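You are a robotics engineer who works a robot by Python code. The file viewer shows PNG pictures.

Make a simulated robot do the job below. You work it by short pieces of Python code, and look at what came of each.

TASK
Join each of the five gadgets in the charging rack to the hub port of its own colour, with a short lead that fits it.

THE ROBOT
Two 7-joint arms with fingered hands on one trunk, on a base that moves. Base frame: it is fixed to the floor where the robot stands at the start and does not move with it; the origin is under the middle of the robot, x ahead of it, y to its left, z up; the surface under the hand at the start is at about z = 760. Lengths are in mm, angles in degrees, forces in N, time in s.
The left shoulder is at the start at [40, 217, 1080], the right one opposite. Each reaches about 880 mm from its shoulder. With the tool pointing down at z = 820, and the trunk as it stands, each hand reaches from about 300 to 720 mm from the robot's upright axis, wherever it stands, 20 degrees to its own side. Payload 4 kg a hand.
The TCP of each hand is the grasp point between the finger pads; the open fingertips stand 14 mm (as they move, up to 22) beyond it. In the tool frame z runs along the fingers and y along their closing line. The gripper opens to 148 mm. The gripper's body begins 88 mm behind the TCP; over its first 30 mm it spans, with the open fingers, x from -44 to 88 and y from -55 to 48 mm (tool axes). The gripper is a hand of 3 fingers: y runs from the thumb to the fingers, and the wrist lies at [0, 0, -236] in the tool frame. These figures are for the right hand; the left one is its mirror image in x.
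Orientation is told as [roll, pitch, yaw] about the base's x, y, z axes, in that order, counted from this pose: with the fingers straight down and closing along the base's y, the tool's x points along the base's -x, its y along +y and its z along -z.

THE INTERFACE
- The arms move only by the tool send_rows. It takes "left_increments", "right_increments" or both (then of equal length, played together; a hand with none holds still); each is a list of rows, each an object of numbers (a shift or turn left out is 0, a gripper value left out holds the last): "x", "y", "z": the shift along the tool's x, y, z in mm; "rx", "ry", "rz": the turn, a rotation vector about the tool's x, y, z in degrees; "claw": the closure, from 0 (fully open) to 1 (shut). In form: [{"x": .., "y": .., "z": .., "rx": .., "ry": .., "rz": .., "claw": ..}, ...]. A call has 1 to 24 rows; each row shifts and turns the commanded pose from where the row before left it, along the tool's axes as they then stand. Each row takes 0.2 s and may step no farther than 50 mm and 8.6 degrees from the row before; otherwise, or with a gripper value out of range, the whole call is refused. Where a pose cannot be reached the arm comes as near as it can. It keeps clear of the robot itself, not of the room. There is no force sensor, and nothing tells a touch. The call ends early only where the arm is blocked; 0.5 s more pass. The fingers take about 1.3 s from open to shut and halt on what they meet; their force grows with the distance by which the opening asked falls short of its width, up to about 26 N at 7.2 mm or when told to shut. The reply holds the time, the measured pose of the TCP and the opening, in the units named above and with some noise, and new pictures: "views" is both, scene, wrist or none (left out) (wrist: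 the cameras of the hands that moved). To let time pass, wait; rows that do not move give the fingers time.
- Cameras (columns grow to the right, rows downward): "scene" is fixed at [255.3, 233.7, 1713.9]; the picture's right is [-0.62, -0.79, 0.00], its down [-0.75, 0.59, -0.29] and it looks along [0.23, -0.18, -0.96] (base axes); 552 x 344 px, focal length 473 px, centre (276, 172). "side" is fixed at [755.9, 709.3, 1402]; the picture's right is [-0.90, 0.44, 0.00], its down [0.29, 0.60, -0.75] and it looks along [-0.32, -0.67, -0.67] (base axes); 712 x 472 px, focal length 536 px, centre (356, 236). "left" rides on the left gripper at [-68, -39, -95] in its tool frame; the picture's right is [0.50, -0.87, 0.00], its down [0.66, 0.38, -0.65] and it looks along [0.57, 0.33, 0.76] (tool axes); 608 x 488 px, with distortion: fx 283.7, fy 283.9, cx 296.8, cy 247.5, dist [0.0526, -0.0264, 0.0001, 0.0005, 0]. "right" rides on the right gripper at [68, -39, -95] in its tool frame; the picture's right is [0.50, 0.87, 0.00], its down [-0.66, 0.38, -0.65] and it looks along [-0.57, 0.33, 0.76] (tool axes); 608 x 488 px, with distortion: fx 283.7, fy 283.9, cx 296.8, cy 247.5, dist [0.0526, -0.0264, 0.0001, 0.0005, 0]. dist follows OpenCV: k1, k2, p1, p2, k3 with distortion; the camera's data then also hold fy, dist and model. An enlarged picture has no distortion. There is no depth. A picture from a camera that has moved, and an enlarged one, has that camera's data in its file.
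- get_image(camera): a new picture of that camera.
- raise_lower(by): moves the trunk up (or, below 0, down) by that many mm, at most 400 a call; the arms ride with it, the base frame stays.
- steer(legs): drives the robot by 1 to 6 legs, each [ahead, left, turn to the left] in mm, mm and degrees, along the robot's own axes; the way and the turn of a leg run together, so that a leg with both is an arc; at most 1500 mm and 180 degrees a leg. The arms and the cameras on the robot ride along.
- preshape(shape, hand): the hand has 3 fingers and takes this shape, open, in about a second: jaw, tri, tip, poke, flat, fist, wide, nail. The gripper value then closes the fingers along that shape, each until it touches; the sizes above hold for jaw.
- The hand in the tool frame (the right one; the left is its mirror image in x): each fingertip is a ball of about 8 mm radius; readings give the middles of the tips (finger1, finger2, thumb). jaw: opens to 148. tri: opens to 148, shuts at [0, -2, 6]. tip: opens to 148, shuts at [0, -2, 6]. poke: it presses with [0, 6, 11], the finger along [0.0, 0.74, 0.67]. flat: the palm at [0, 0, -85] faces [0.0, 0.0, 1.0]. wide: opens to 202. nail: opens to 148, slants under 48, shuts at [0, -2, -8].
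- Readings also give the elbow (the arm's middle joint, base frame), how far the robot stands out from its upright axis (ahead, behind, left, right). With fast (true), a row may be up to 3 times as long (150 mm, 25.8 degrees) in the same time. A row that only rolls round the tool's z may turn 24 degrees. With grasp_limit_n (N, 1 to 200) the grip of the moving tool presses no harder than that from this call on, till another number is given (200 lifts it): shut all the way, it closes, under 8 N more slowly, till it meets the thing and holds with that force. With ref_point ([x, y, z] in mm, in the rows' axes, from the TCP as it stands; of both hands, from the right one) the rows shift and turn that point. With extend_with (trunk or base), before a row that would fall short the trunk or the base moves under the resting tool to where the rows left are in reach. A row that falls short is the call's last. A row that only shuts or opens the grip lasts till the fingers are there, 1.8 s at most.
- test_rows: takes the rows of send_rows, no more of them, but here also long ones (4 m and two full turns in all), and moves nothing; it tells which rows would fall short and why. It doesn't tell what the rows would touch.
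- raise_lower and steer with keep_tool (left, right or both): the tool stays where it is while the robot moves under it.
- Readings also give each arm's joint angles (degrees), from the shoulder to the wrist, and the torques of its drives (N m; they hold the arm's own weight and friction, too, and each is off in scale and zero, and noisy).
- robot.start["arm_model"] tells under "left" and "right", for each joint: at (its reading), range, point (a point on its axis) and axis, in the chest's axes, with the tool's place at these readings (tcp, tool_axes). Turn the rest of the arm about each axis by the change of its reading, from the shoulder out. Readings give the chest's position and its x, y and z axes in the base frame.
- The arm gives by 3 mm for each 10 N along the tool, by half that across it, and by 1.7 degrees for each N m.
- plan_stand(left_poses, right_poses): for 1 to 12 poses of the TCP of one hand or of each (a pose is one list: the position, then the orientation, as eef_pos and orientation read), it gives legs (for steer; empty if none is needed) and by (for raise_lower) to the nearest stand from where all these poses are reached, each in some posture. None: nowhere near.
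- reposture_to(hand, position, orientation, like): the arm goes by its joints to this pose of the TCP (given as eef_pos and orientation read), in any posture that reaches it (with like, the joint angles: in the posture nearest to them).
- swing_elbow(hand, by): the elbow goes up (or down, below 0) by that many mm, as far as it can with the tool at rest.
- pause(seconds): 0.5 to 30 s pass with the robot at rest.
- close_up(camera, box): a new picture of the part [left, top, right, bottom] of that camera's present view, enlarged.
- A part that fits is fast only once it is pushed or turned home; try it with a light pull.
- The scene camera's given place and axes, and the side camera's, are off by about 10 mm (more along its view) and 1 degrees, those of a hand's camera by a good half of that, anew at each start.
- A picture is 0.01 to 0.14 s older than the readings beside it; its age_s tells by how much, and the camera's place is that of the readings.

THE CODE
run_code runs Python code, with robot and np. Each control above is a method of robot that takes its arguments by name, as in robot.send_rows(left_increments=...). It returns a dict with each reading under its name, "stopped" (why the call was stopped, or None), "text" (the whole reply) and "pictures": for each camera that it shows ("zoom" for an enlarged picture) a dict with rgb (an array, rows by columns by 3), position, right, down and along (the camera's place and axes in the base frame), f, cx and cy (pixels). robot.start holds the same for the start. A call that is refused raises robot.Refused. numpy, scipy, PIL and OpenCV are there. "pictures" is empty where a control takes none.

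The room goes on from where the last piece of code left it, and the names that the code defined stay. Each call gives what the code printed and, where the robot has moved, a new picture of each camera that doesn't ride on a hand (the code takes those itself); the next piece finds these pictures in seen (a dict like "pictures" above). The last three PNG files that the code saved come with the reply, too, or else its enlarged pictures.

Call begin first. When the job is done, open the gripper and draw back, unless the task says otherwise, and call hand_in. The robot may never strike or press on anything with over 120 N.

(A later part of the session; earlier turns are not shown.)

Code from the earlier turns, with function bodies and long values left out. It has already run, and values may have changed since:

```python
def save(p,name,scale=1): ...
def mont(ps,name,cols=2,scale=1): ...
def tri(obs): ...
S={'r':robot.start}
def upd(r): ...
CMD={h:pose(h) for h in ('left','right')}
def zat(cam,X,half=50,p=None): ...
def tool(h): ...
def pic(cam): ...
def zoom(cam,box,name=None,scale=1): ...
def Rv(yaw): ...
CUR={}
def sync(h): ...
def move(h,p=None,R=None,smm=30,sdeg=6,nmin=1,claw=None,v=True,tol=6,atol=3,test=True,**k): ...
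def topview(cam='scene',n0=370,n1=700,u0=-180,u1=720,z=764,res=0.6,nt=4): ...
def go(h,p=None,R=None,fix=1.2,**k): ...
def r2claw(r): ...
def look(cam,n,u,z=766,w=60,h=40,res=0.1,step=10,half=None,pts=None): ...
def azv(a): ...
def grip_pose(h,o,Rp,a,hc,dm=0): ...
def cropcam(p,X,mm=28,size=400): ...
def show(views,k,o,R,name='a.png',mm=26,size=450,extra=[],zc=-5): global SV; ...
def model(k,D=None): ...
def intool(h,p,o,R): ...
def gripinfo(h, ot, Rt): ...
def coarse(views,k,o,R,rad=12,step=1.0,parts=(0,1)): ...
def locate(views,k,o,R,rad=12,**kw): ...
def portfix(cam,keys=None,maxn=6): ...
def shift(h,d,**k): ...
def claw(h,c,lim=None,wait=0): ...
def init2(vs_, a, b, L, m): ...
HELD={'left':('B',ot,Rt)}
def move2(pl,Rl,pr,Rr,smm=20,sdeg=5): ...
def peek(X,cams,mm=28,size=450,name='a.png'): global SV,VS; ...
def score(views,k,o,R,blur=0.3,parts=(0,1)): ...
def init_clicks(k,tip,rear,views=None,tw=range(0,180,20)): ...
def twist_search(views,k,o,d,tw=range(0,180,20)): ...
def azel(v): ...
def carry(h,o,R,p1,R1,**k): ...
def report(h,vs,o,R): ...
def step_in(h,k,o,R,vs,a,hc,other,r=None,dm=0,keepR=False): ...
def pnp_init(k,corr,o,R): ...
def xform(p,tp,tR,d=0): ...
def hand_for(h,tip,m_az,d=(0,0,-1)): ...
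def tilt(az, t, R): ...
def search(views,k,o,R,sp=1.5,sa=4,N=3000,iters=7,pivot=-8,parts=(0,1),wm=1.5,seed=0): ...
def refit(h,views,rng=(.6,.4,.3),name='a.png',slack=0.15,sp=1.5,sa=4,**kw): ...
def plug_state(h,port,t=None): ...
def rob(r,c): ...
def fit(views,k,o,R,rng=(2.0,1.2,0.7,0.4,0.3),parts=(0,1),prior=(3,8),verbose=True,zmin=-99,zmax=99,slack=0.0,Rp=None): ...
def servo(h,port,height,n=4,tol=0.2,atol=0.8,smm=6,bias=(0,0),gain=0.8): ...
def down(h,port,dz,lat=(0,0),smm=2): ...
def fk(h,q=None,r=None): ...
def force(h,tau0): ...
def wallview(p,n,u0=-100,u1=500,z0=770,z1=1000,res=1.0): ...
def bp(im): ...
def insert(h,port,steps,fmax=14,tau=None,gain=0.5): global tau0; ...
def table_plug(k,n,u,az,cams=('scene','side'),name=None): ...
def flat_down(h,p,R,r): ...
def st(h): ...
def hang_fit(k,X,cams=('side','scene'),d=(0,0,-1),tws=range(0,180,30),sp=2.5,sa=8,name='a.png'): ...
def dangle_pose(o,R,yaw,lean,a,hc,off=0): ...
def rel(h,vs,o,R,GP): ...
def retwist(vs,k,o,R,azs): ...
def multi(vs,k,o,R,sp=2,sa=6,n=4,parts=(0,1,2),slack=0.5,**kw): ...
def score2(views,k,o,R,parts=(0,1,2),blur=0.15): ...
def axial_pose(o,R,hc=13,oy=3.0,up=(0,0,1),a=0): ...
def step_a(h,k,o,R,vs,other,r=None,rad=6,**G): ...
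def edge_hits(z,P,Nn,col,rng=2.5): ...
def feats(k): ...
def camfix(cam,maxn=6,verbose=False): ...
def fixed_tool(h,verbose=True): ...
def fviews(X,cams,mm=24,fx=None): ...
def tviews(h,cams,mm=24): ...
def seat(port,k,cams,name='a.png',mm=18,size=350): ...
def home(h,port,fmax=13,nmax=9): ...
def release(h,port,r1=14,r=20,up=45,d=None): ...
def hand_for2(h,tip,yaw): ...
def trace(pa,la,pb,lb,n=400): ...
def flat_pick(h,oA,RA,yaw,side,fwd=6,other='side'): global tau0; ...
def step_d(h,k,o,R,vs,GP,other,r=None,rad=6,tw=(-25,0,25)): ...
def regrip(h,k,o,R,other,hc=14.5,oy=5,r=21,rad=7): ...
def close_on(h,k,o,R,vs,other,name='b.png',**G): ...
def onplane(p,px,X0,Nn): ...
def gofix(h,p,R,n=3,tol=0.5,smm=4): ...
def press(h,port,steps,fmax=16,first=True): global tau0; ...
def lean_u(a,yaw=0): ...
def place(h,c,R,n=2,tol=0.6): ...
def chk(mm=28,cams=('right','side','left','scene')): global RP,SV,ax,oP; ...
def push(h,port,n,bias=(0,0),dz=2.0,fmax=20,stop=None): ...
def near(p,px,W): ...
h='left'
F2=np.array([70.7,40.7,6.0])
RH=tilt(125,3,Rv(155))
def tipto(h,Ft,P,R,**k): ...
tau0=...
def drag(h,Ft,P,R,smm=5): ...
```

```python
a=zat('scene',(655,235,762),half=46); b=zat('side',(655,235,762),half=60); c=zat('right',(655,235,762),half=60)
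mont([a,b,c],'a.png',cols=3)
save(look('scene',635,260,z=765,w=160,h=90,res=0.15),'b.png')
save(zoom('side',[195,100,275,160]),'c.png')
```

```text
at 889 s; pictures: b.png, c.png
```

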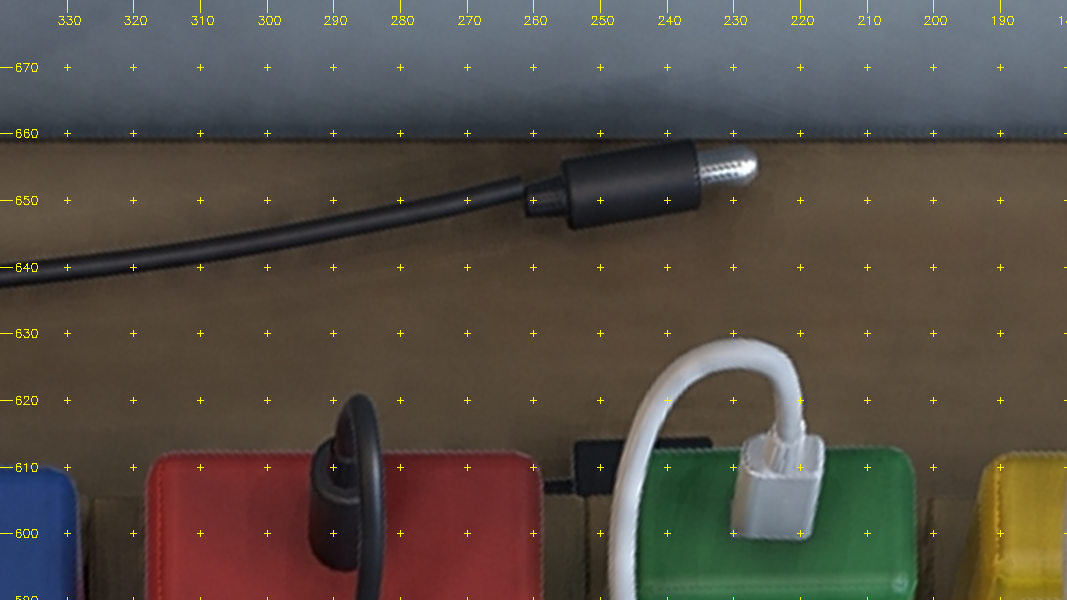

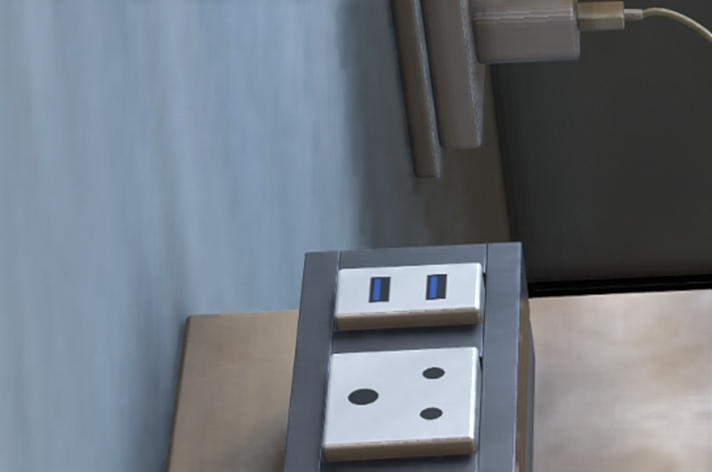

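```python
ims=[]
for i in range(3):
    ims.append(look('scene',645,260,z=765,w=90,h=40,res=0.15)); upd(robot.pause(seconds=0.7))
mont(ims,'a.png',cols=3); print(force(h,tau0))
```

```text
[ 0.65 -0.71 -0.3 ]
at 896 s; pictures: scene, side, a.png
```

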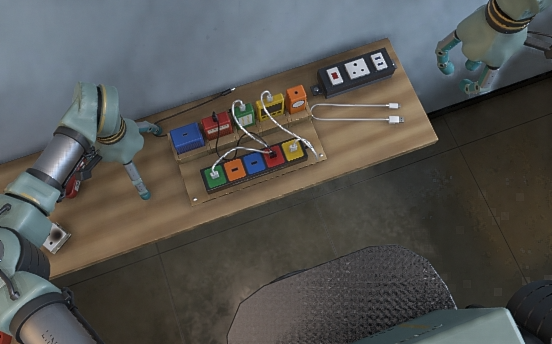

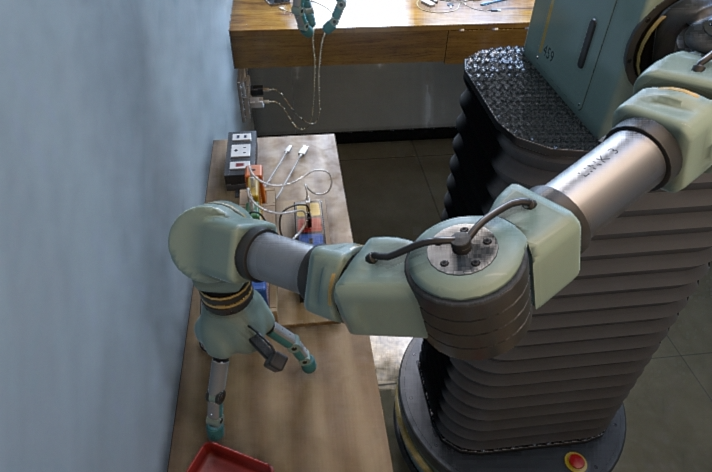

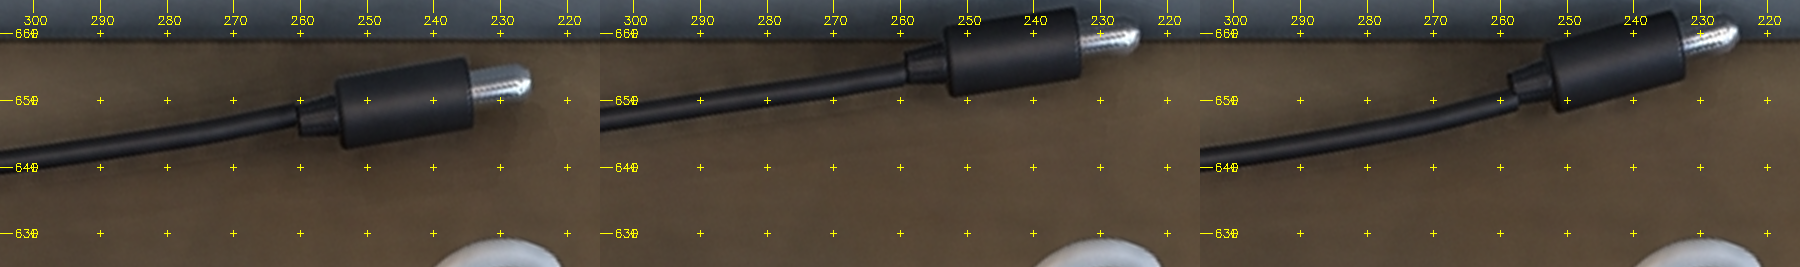

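```python
def RHk(yaw,t=3): return tilt(yaw-30,t,Rv(yaw))
drag(h,F2,(592,438,767.8),RHk(175,4)); 
drag(h,F2,(562,478,767.8),RHk(200,4))
save(topview('scene',n0=380,n1=700,u0=150,u1=720,res=0.5,nt=3),'a.png'); save(pic('left'),'b.png')
```

```text
[591.19 439.29 769.38] [ 0.62 -1.02  0.6 ]
[562.34 476.88 768.76] [ 1.7  -1.74  3.41]
at 908 s; pictures: scene, side, a.png, b.png
```

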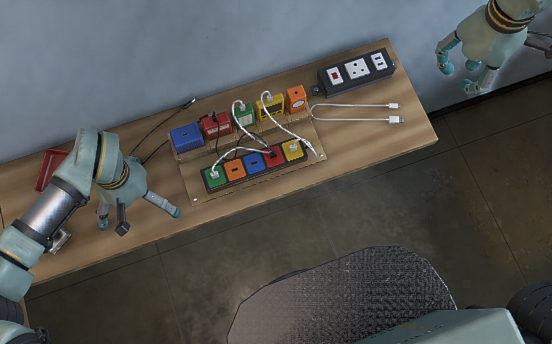

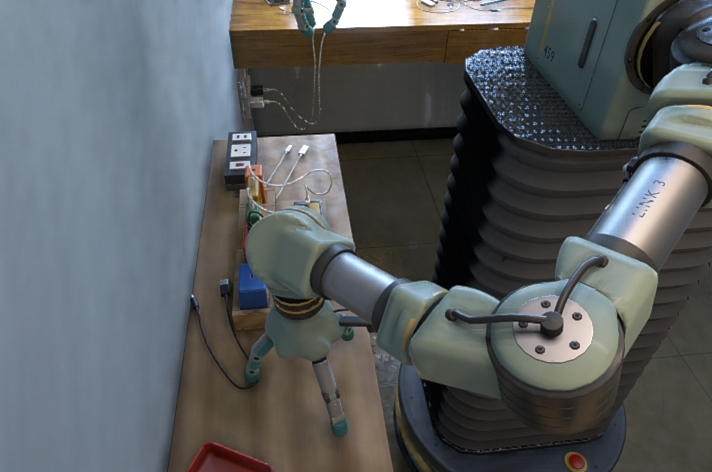

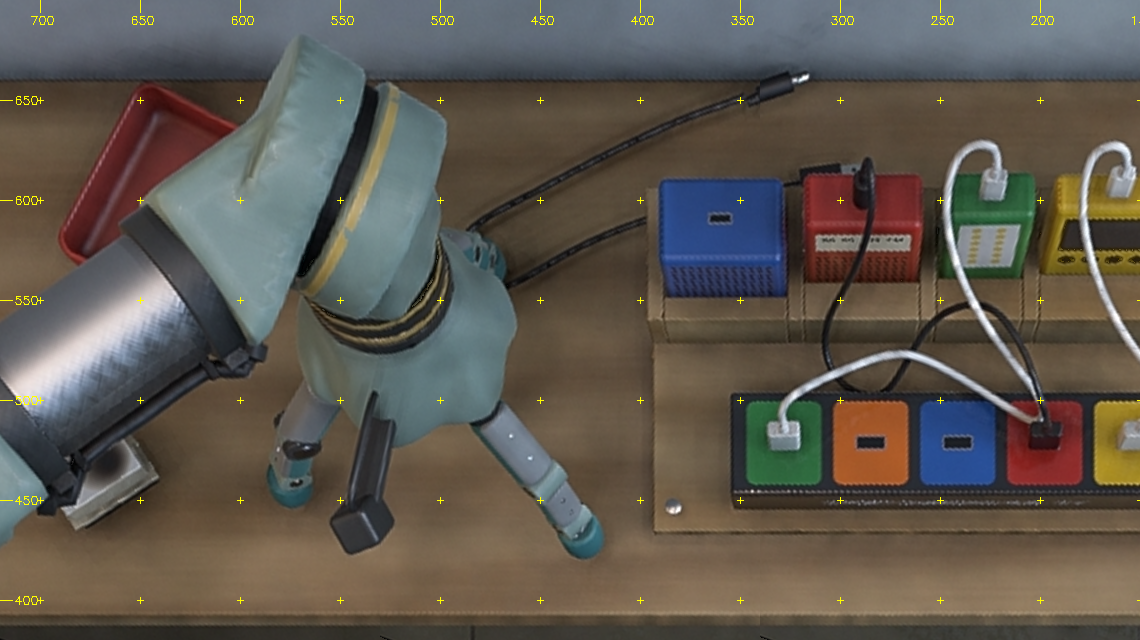

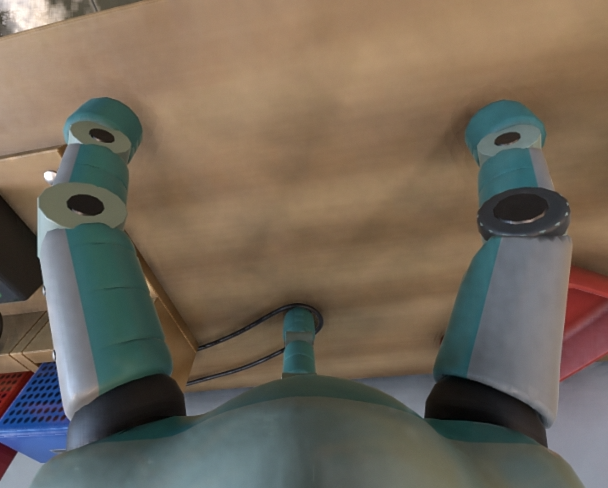

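```python
drag(h,F2,(515,545,768.3),RHk(205,4)); 
drag(h,F2,(462,600,768.3),RHk(208,4))
save(topview('scene',n0=380,n1=700,u0=150,u1=720,res=0.5,nt=3),'a.png'); save(pic('left'),'b.png')
```

```text
[513.76 543.96 769.24] [ 3.54 -3.13  4.11]
[461.86 601.05 766.9 ] [ 3.76 -3.04  4.46]
at 921 s; pictures: scene, side, a.png, b.png
```

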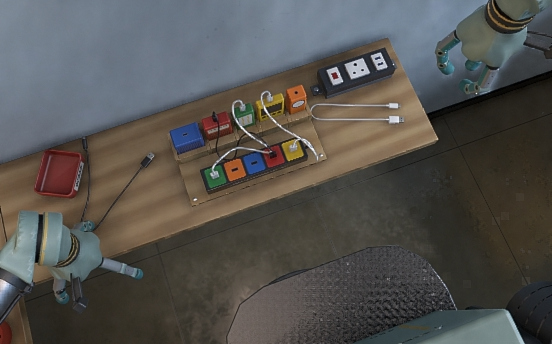

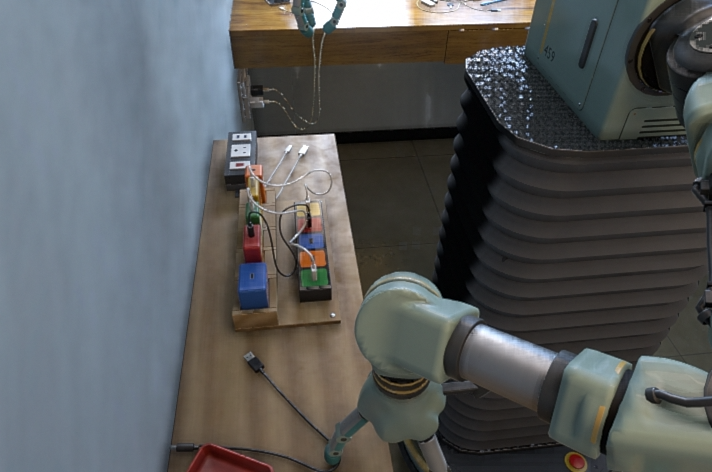

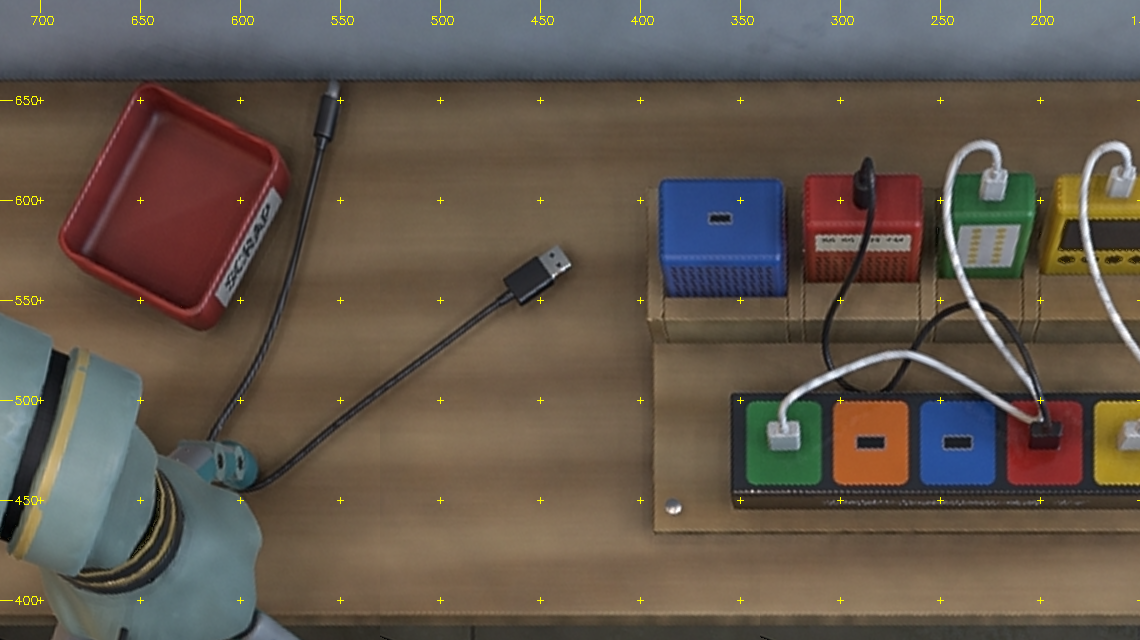

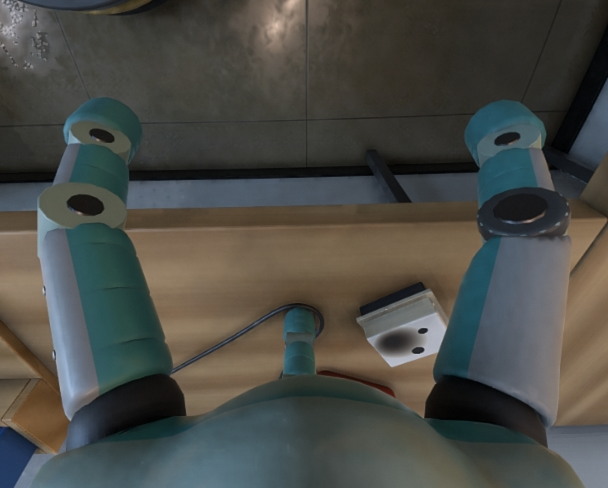

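```python
sync(h); move(h,CMD[h][0]+[3,-3,3],smm=3,v=False,test=False); move(h,CMD[h][0]+[0,0,110],smm=12,v=False)
claw(h,r2claw(30),20)
go(h,(450,560,930),Rv(190))
oA,RA=table_plug('A',560,456,-55,name='a.png')
save(topview('scene',n0=380,n1=700,u0=350,u1=720,res=0.5,nt=2),'b.png')
```

```text
left width 42.4 [[-21.8, 12.8, 5.4], [23.1, 13.0, 4.3], [0.2, -30.3, 5.7]]
left at [448.92 561.31 931.26] err [-1.08  1.31  1.26] [ 0.03  0.25 -0.24] j [82.8, 61.1, -77.9, 110.4, -131.7, 119.1, 108.3]
search [-0.73  0.32 -0.46 -0.78  0.23 -0.93] 6.9
fit n [166, 161] inl [0.7, 0.72] sd [0.35 0.13 0.84 0.84 1.01 0.22] moved [-0.11 -0.23 -0.42] [0.97 0.36 0.04] ('off', [[0.1, -0.0, 0.0]])
A body centre [559.02 455.71 764.19] d [-54.7  -0.2] m [17.4 89.3]
at 932 s; pictures: scene, side, a.png, b.png
```

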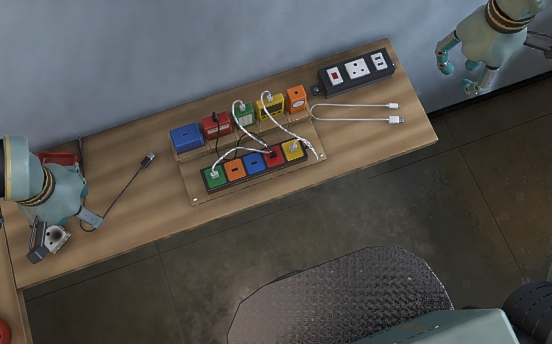

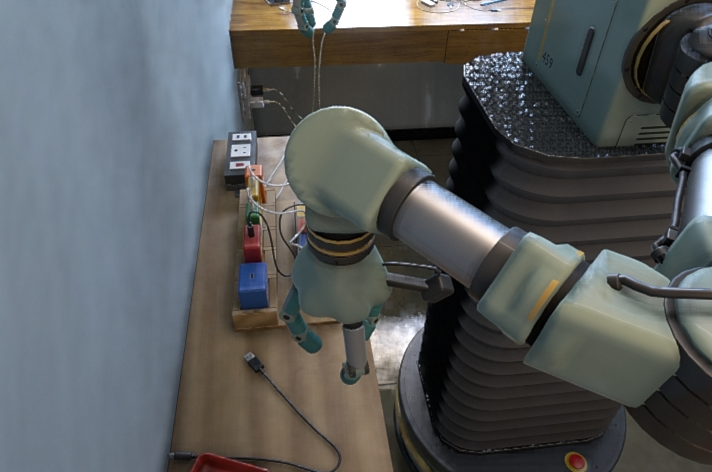

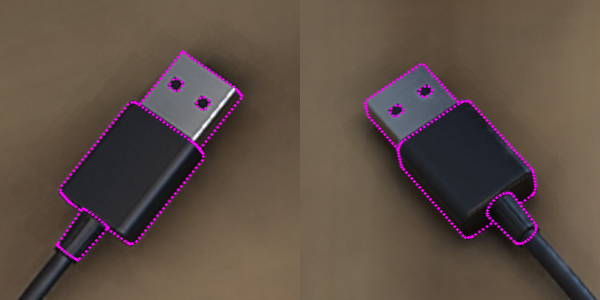

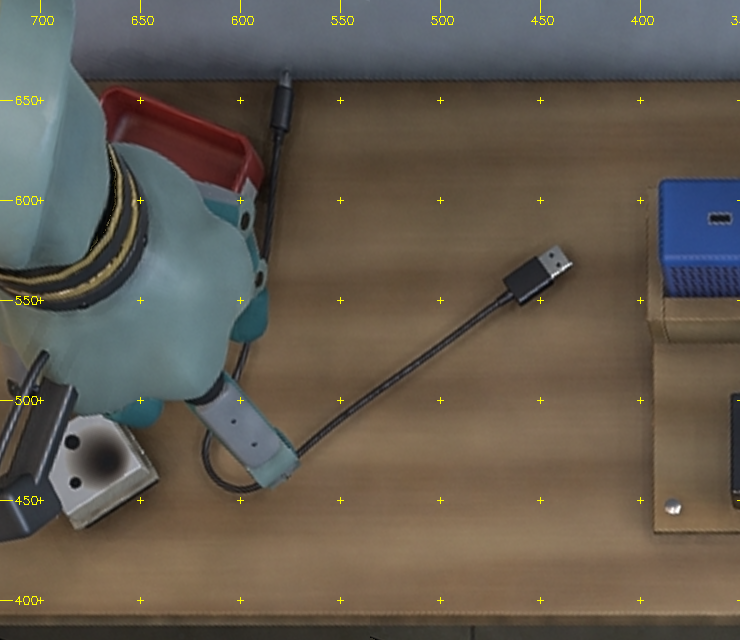

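```python
go(h,(555,460,860),Rv(185),fix=5,v=False)
flat_pick('left',oA,RA,azel(RA[:,2])[0]+240,+1)
save(topview('scene',n0=380,n1=700,u0=350,u1=720,res=0.5,nt=2),'b.png')
```

```text
left width 25.6 [[-16.9, 9.6, 5.3], [16.7, 9.0, 5.0], [-0.5, -20.0, 5.2]]
left at [564.18 452.34 786.36] err [-0.35  0.08 -0.64] [-0.31  0.26  0.01] j [70.3, 34.4, -80.0, 78.9, -137.5, 103.0, 107.0]
fit n [169] inl [0.85] sd [0.38 0.22 0.64 0.93 0.86 0.3 ] moved [-0.55 -0.85 -0.07] [2.05 0.55 0.57] 
tcp rel: along 5.4 lat 3.3 up 21.9
[563.61 451.73 782.27] [-0. -0. -0.]
[563.43 452.52 779.04] [-0.26  0.05 -0.16]
[565.01 452.08 776.37] [-0.25 -0.17 -0.42]
[565.59 452.28 773.45] [-0.06 -0.12  0.31]
left width 15.2 [[-17.7, 9.4, 6.3], [7.2, 3.3, 5.9], [0.1, -15.6, 4.8]]
left 12.5 [[-15.5, 8.1, 5.9], [7.4, 0.1, 5.3], [-0.7, -12.5, 5.2]]
at 947 s; pictures: scene, side, a.png, b.png
```

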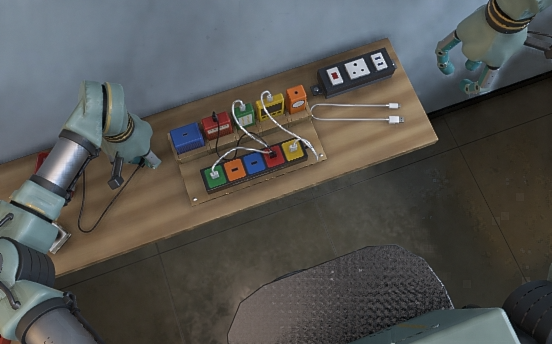

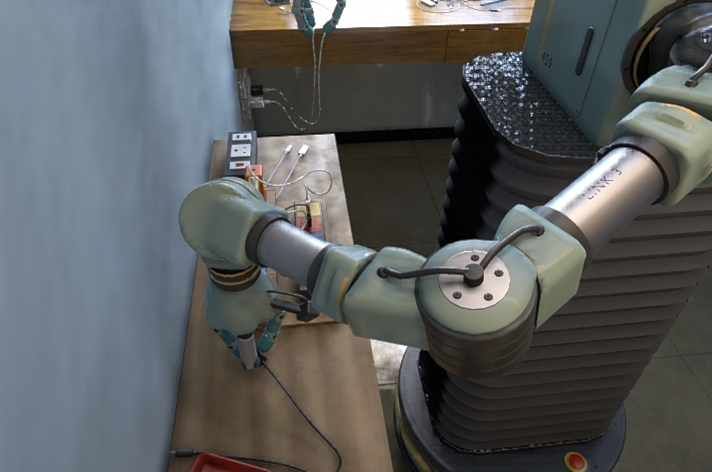

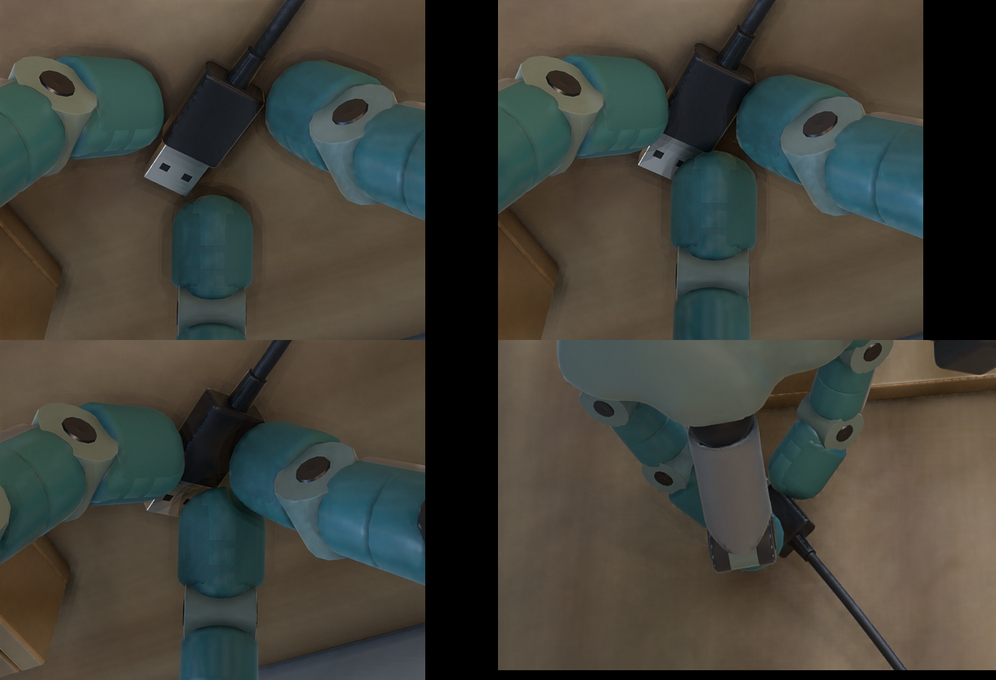

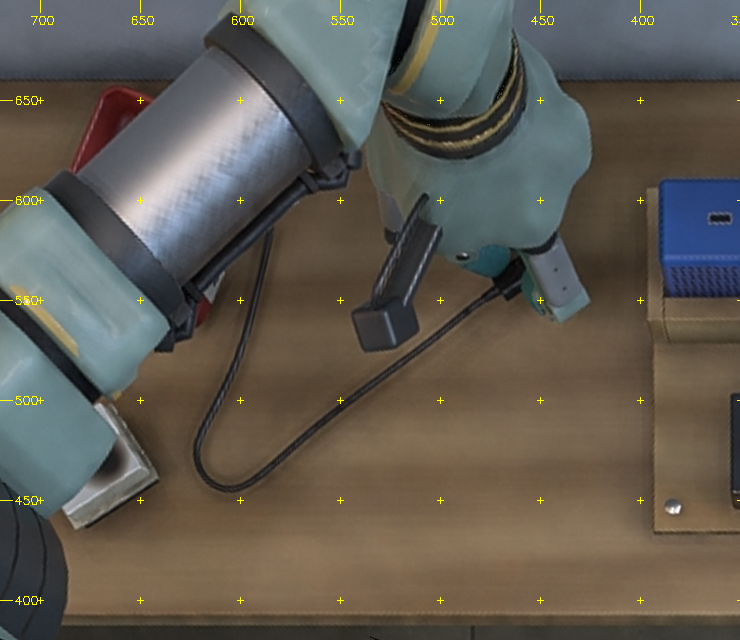

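```python
sync(h)
move(h,(535,460,860),tilt(-55,12,Rv(185)),smm=14,v=False)
move(h,(505,460,980),tilt(-55,28,Rv(180)),smm=18,v=False); st(h)
a=pic('side'); b=zat('left',CUR[h][0],half=110)
mont([a,b],'a.png'); save(topview('scene',n0=380,n1=700,u0=350,u1=720,res=0.5,nt=2),'b.png')
```

```text
left 12.5 [[-15.5, 8.1, 5.9], [7.4, 0.1, 5.3], [-0.7, -12.5, 5.2]]
at 957 s; pictures: scene, side, a.png, b.png
```

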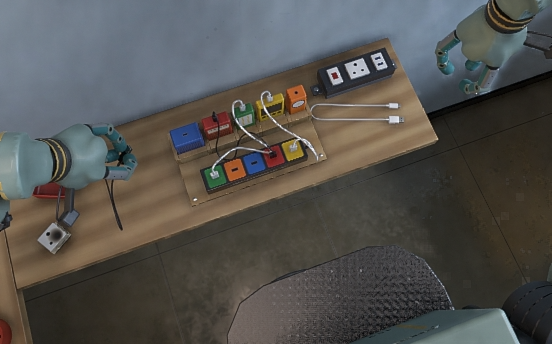

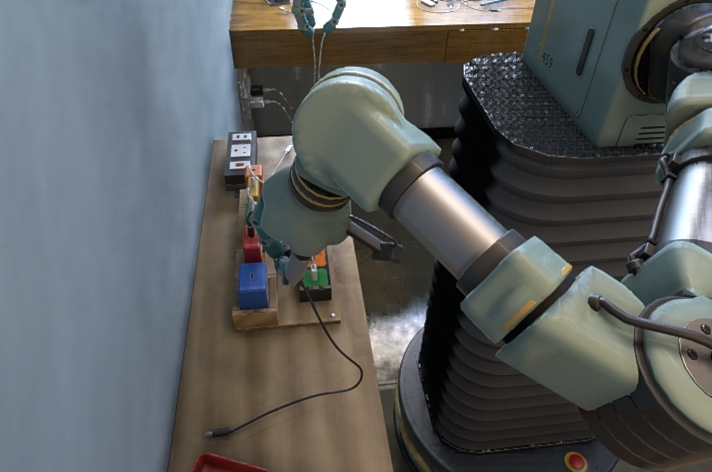

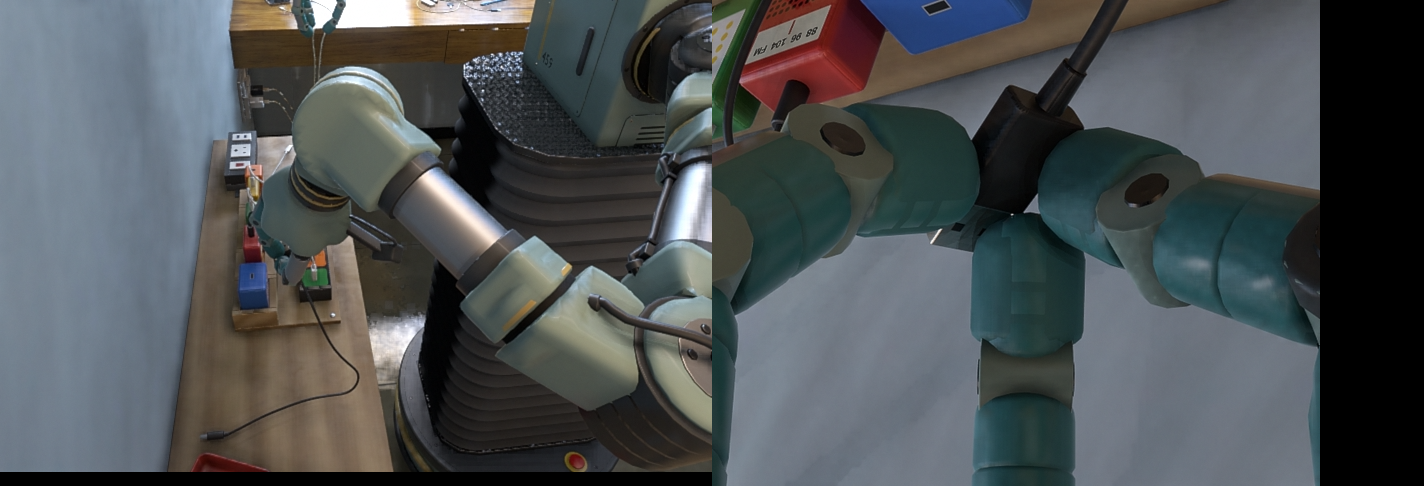

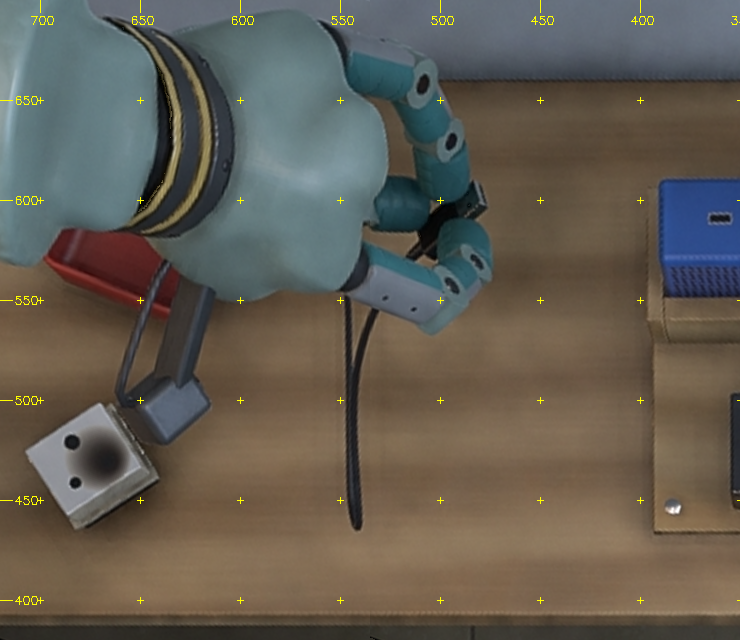

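```python
sync(h)
move(h,(495,480,1090),tilt(-65,35,Rv(160)),smm=18,v=False)
move(h,(480,450,1230),tilt(-85,40,Rv(120)),smm=18,v=False)
move(h,(470,385,1345),tilt(-92,42,Rv(88)),smm=18)
upd(robot.pause(seconds=6)); st(h)
a=zat('side',(470,420,1000),half=120); b=zat('scene',(470,420,1000),half=100); c=pic('left')
mont([a,b,c],'a.png',cols=3)
```

```text
left at [ 468.08  385.99 1343.22] err [-1.92  0.99 -1.78] [-0.09 -0.34  0.28] j [117.7, 36.9, -63.1, 68.0, -97.9, 133.1, 7.6]
left 11.7 [[-14.1, 6.0, 5.6], [6.4, 1.1, 5.1], [-0.5, -12.4, 4.0]]
at 975 s; pictures: scene, side
```

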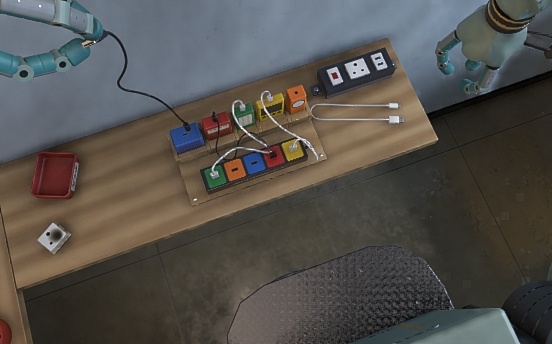

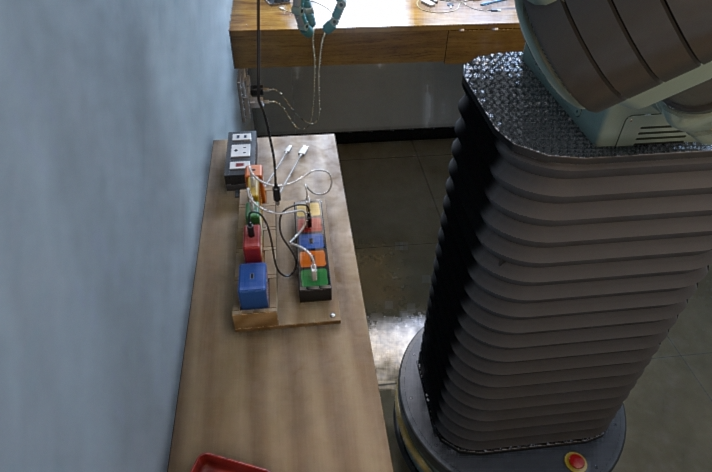

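```python
ps=pic('side'); pc=pic('scene')
Xb,er=tri([(ps,277,192),(pc,186,128)]); print(Xb,er)
oB,RB=hang_fit('B',Xb)
save(topview('scene',n0=380,n1=700,u0=450,u1=750,res=0.4,nt=2),'b.png')
```

```text
[510.02 342.23 976.2 ] [1.18, 1.18]
[(11.5, 0)]
fit n [104, 78] inl [0.59, 0.65] sd [0.07 0.55 0.45 0.59 0.37 0.1 ] moved [-0.    0.04  0.03] [ 0.22  0.04 -0.  ] ('off', [[0.1, 0.0, 0.0]])
o [511.83 340.59 962.97] d [152.3 -89.7] m [-0.  -0.3] w [90.   0.1]
at 981 s; pictures: a.png, b.png
```

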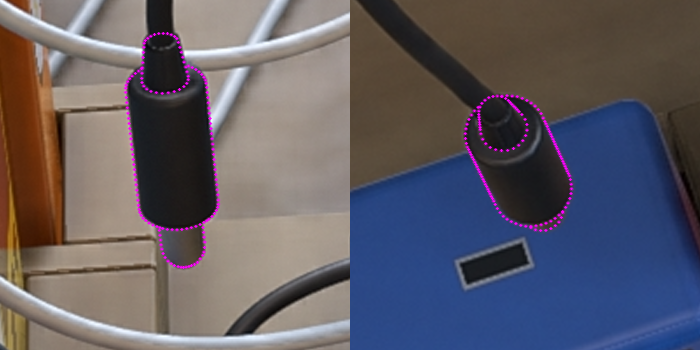

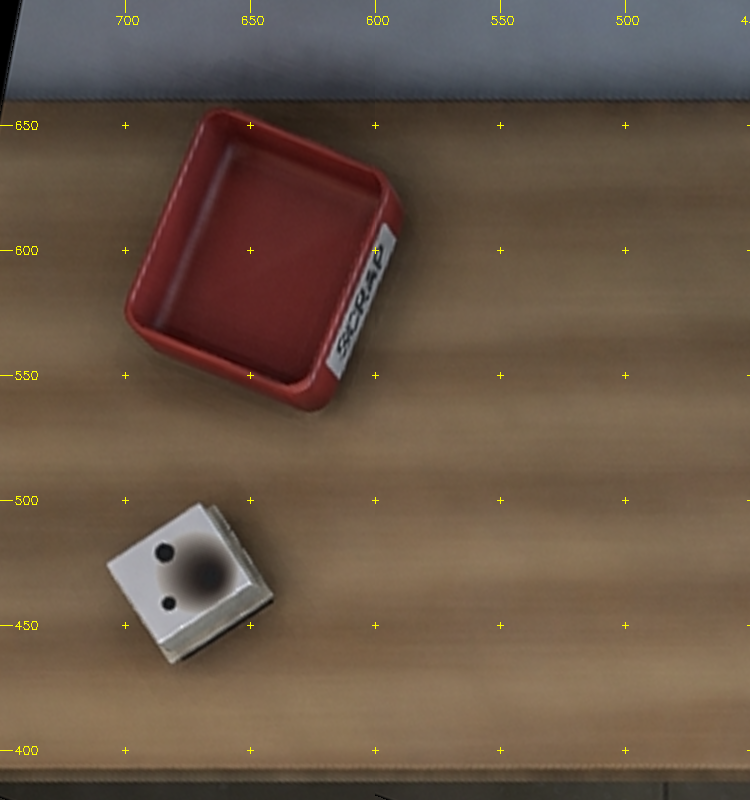

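```python
h='right'; k='B'
GP=dict(yaw=0,lean=-90,a=20,hc=14)
claw(h,r2claw(38),20)
pg,Rg=dangle_pose(oB,RB,**GP); print(pg)
ps_,_=dangle_pose(oB,RB,off=55,**GP)
go(h,(480,100,1020),Rg,fix=5,v=False)
go(h,ps_+[0,-20,15],Rg,fix=5,v=False)
go(h,ps_,Rg,smm=10)
upd(robot.pause(seconds=1.5))
vs=peek(oB,[h,'side','scene'],name=None,mm=30)
oB=coarse(vs,k,oB,RB,5); oB,RB=multi(vs,k,oB,RB,n=2,sp=1.2,sa=5); print(oB,azel(RB[:,2])); rel(h,vs,oB,RB,GP); show(vs,k,oB,RB,size=400)
```

```text
right width 58.9 [[33.0, 19.0, 5.6], [-33.8, 18.4, 5.2], [0.0, -37.7, 6.0]]
[511.9  338.5  982.61]
right at [511.79 283.46 982.65] err [-0.11 -0.04  0.04] [ 0.39 -0.01  0.26] j [92.2, 15.2, -84.6, 88.6, -109.5, 91.3, 135.8]
coarse [1. 3. 0.] 10.0
[5.91, 5.88]
[512.62 343.91 962.95] [ 81.2 -88.8]
hand centre - goal: lean 58.3 side -0.8 up -0.0 width az [90.   1.2]
at 994 s; pictures: scene, side, a.png
```

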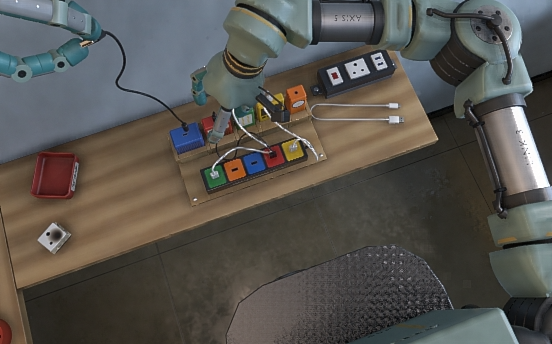

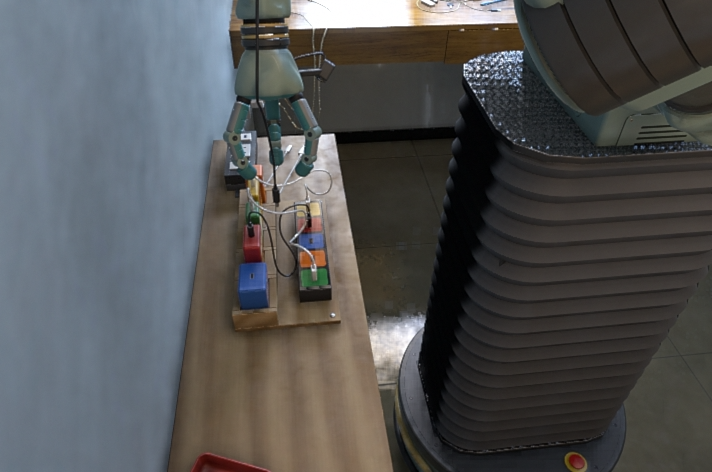

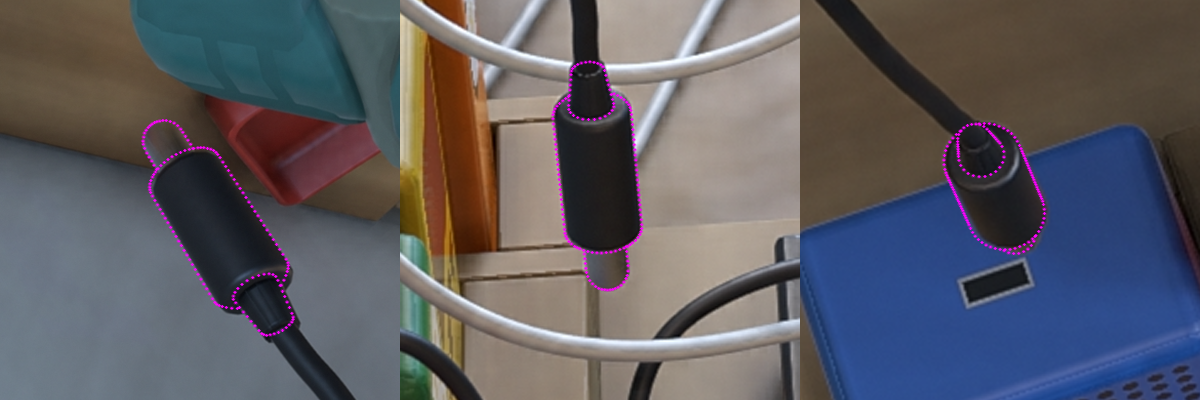

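```python
oB,RB,vs=step_d(h,k,oB,RB,vs,GP,['side'],r=22,rad=10)
print(oB); save(pic('side'),'b.png')
```

```text
coarse [0. 0. 0.] 8.0
[5.9]
d [-99.8 -86. ]
hand centre - goal: lean 1.9 side 0.5 up -0.3 width az [90.  -3.9]
[512.09 343.4  962.63]
at 1005 s; pictures: scene, side, a.png, b.png
```

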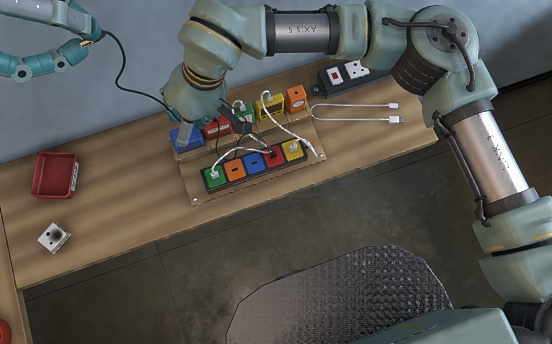

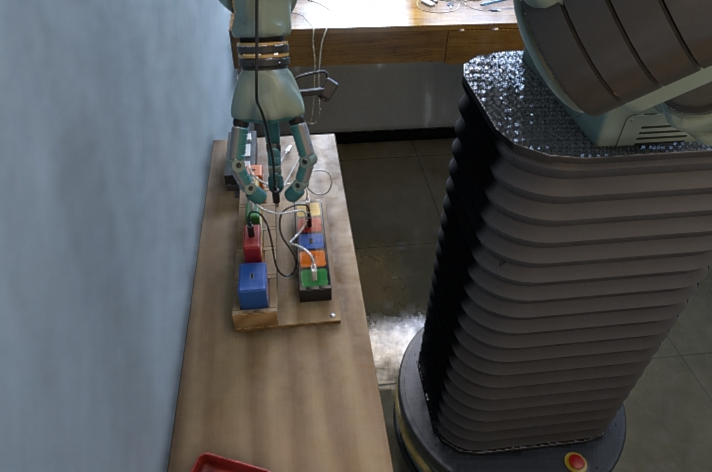

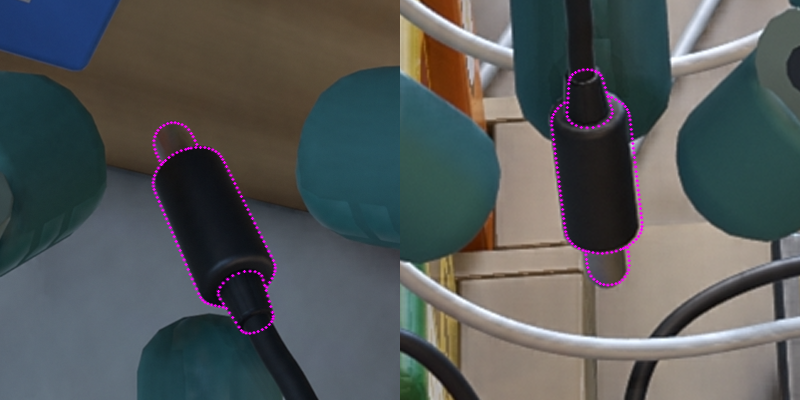

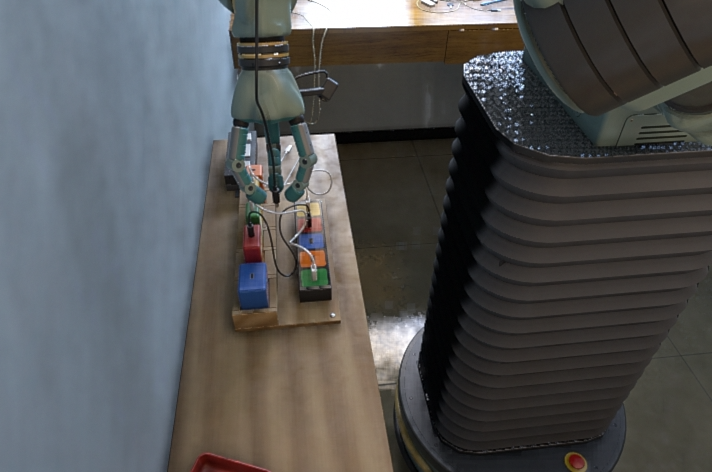

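```python
claw(h,1,6,wait=3); claw(h,1,15,wait=3)
vs=peek(oB,[h,'side'],name=None,mm=26)
oB,RB=multi(vs,k,oB,RB,sp=2,sa=8,n=3)
ot,Rt=report(h,vs,oB,RB); print(gripinfo(h,ot,Rt),Rt[:,2]); HELD[h]=(k,ot,Rt); show(vs,k,oB,RB,size=400)
```

```text
right width 4.6 [[9.8, 4.0, 5.5], [-9.6, 4.7, 6.4], [0.3, -10.8, 5.4]]
right width 4.4 [[8.9, 3.4, 5.5], [-9.6, 4.7, 6.4], [-0.5, -8.0, 4.8]]
[3.08, 3.08, 3.05]
o [512.78 344.8  962.72] d [ 90.  -84.6] m [-0. -0.] | tool [-0.08 -2.4  19.58] rot [  4.79 -19.06 148.76] | tips mid [ -1.17   0.38 -14.18]
[[  2.1   -8.91 -15.13]
 [  3.53   9.6  -14.5 ]
 [ -9.14   0.45 -12.9 ]] [-0.   -0.25  0.97]
at 1011 s; pictures: scene, side, a.png
```

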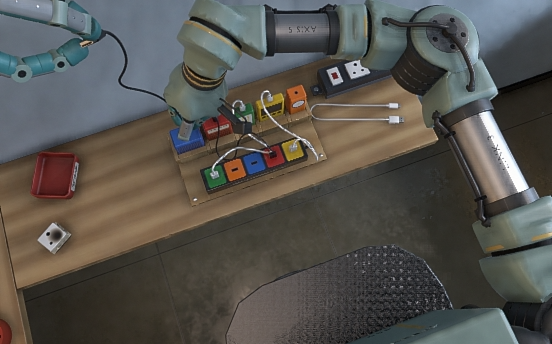

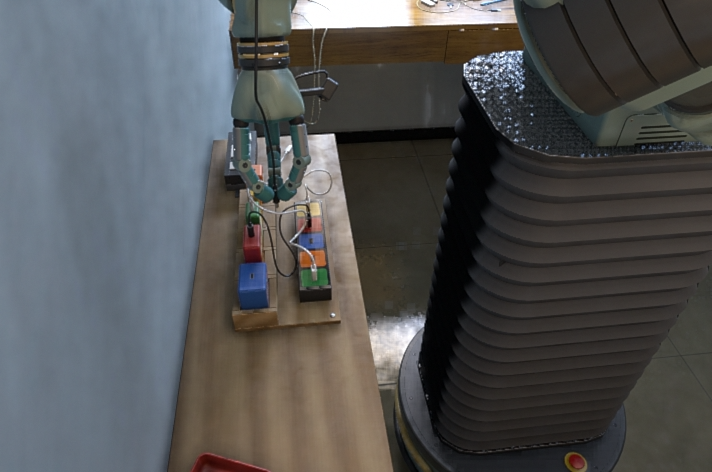

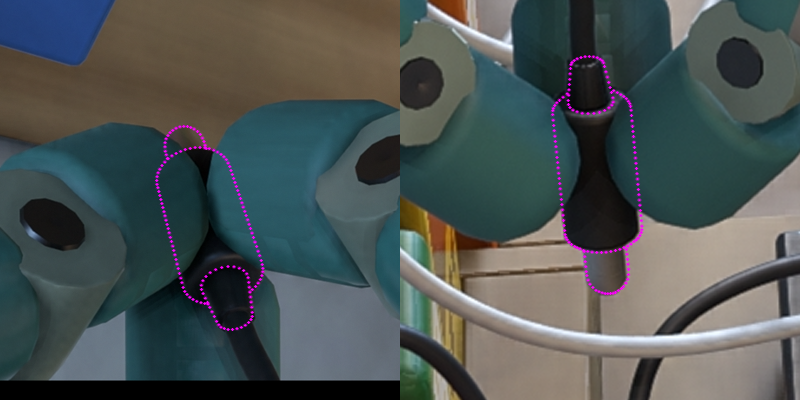

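```python
move2((470,410,1250),tilt(-92,42,Rv(100)),(490,250,1030),tilt(90,12,Rv(10)))
move2((468,420,1150),tilt(-92,40,Rv(130)),(480,205,1160),Rv(20))
move2((465,335,1070),tilt(-92,35,Rv(160)),(470,205,1285),Rv(30))
st('left');st('right')
mont([pic('side'),pic('scene'),pic('left'),pic('right')],'a.png')
```

```text
left [ 469.47  408.97 1250.02] j [104.0, 45.5, -58.4, 84.0, -95.3, 123.6, 24.6] 11.6
right [ 488.81  249.23 1030.56] j [101.9, 16.1, -88.0, 92.0, -106.7, 100.2, 125.6] 4.0
left [ 467.02  421.87 1151.33] j [89.3, 51.3, -54.3, 96.2, -97.3, 115.9, 57.4] 11.0
right [ 481.08  204.12 1161.18] j [121.7, 13.1, -95.0, 81.1, -100.6, 119.4, 98.0] 5.2
left [ 466.42  333.99 1069.42] j [80.4, 42.1, -55.2, 106.6, -106.5, 106.1, 103.1] 11.1
right [ 470.07  206.71 1284.09] j [136.4, 5.5, -103.1, 59.6, -97.2, 136.0, 64.2] 5.2
left 11.1 [[-13.0, 5.2, 5.8], [6.3, 1.8, 5.6], [0.2, -10.7, 4.1]]
right 5.2 [[9.3, 5.1, 5.8], [-8.5, 5.5, 5.4], [-0.5, -8.0, 4.8]]
at 1023 s; pictures: scene, side, a.png
```

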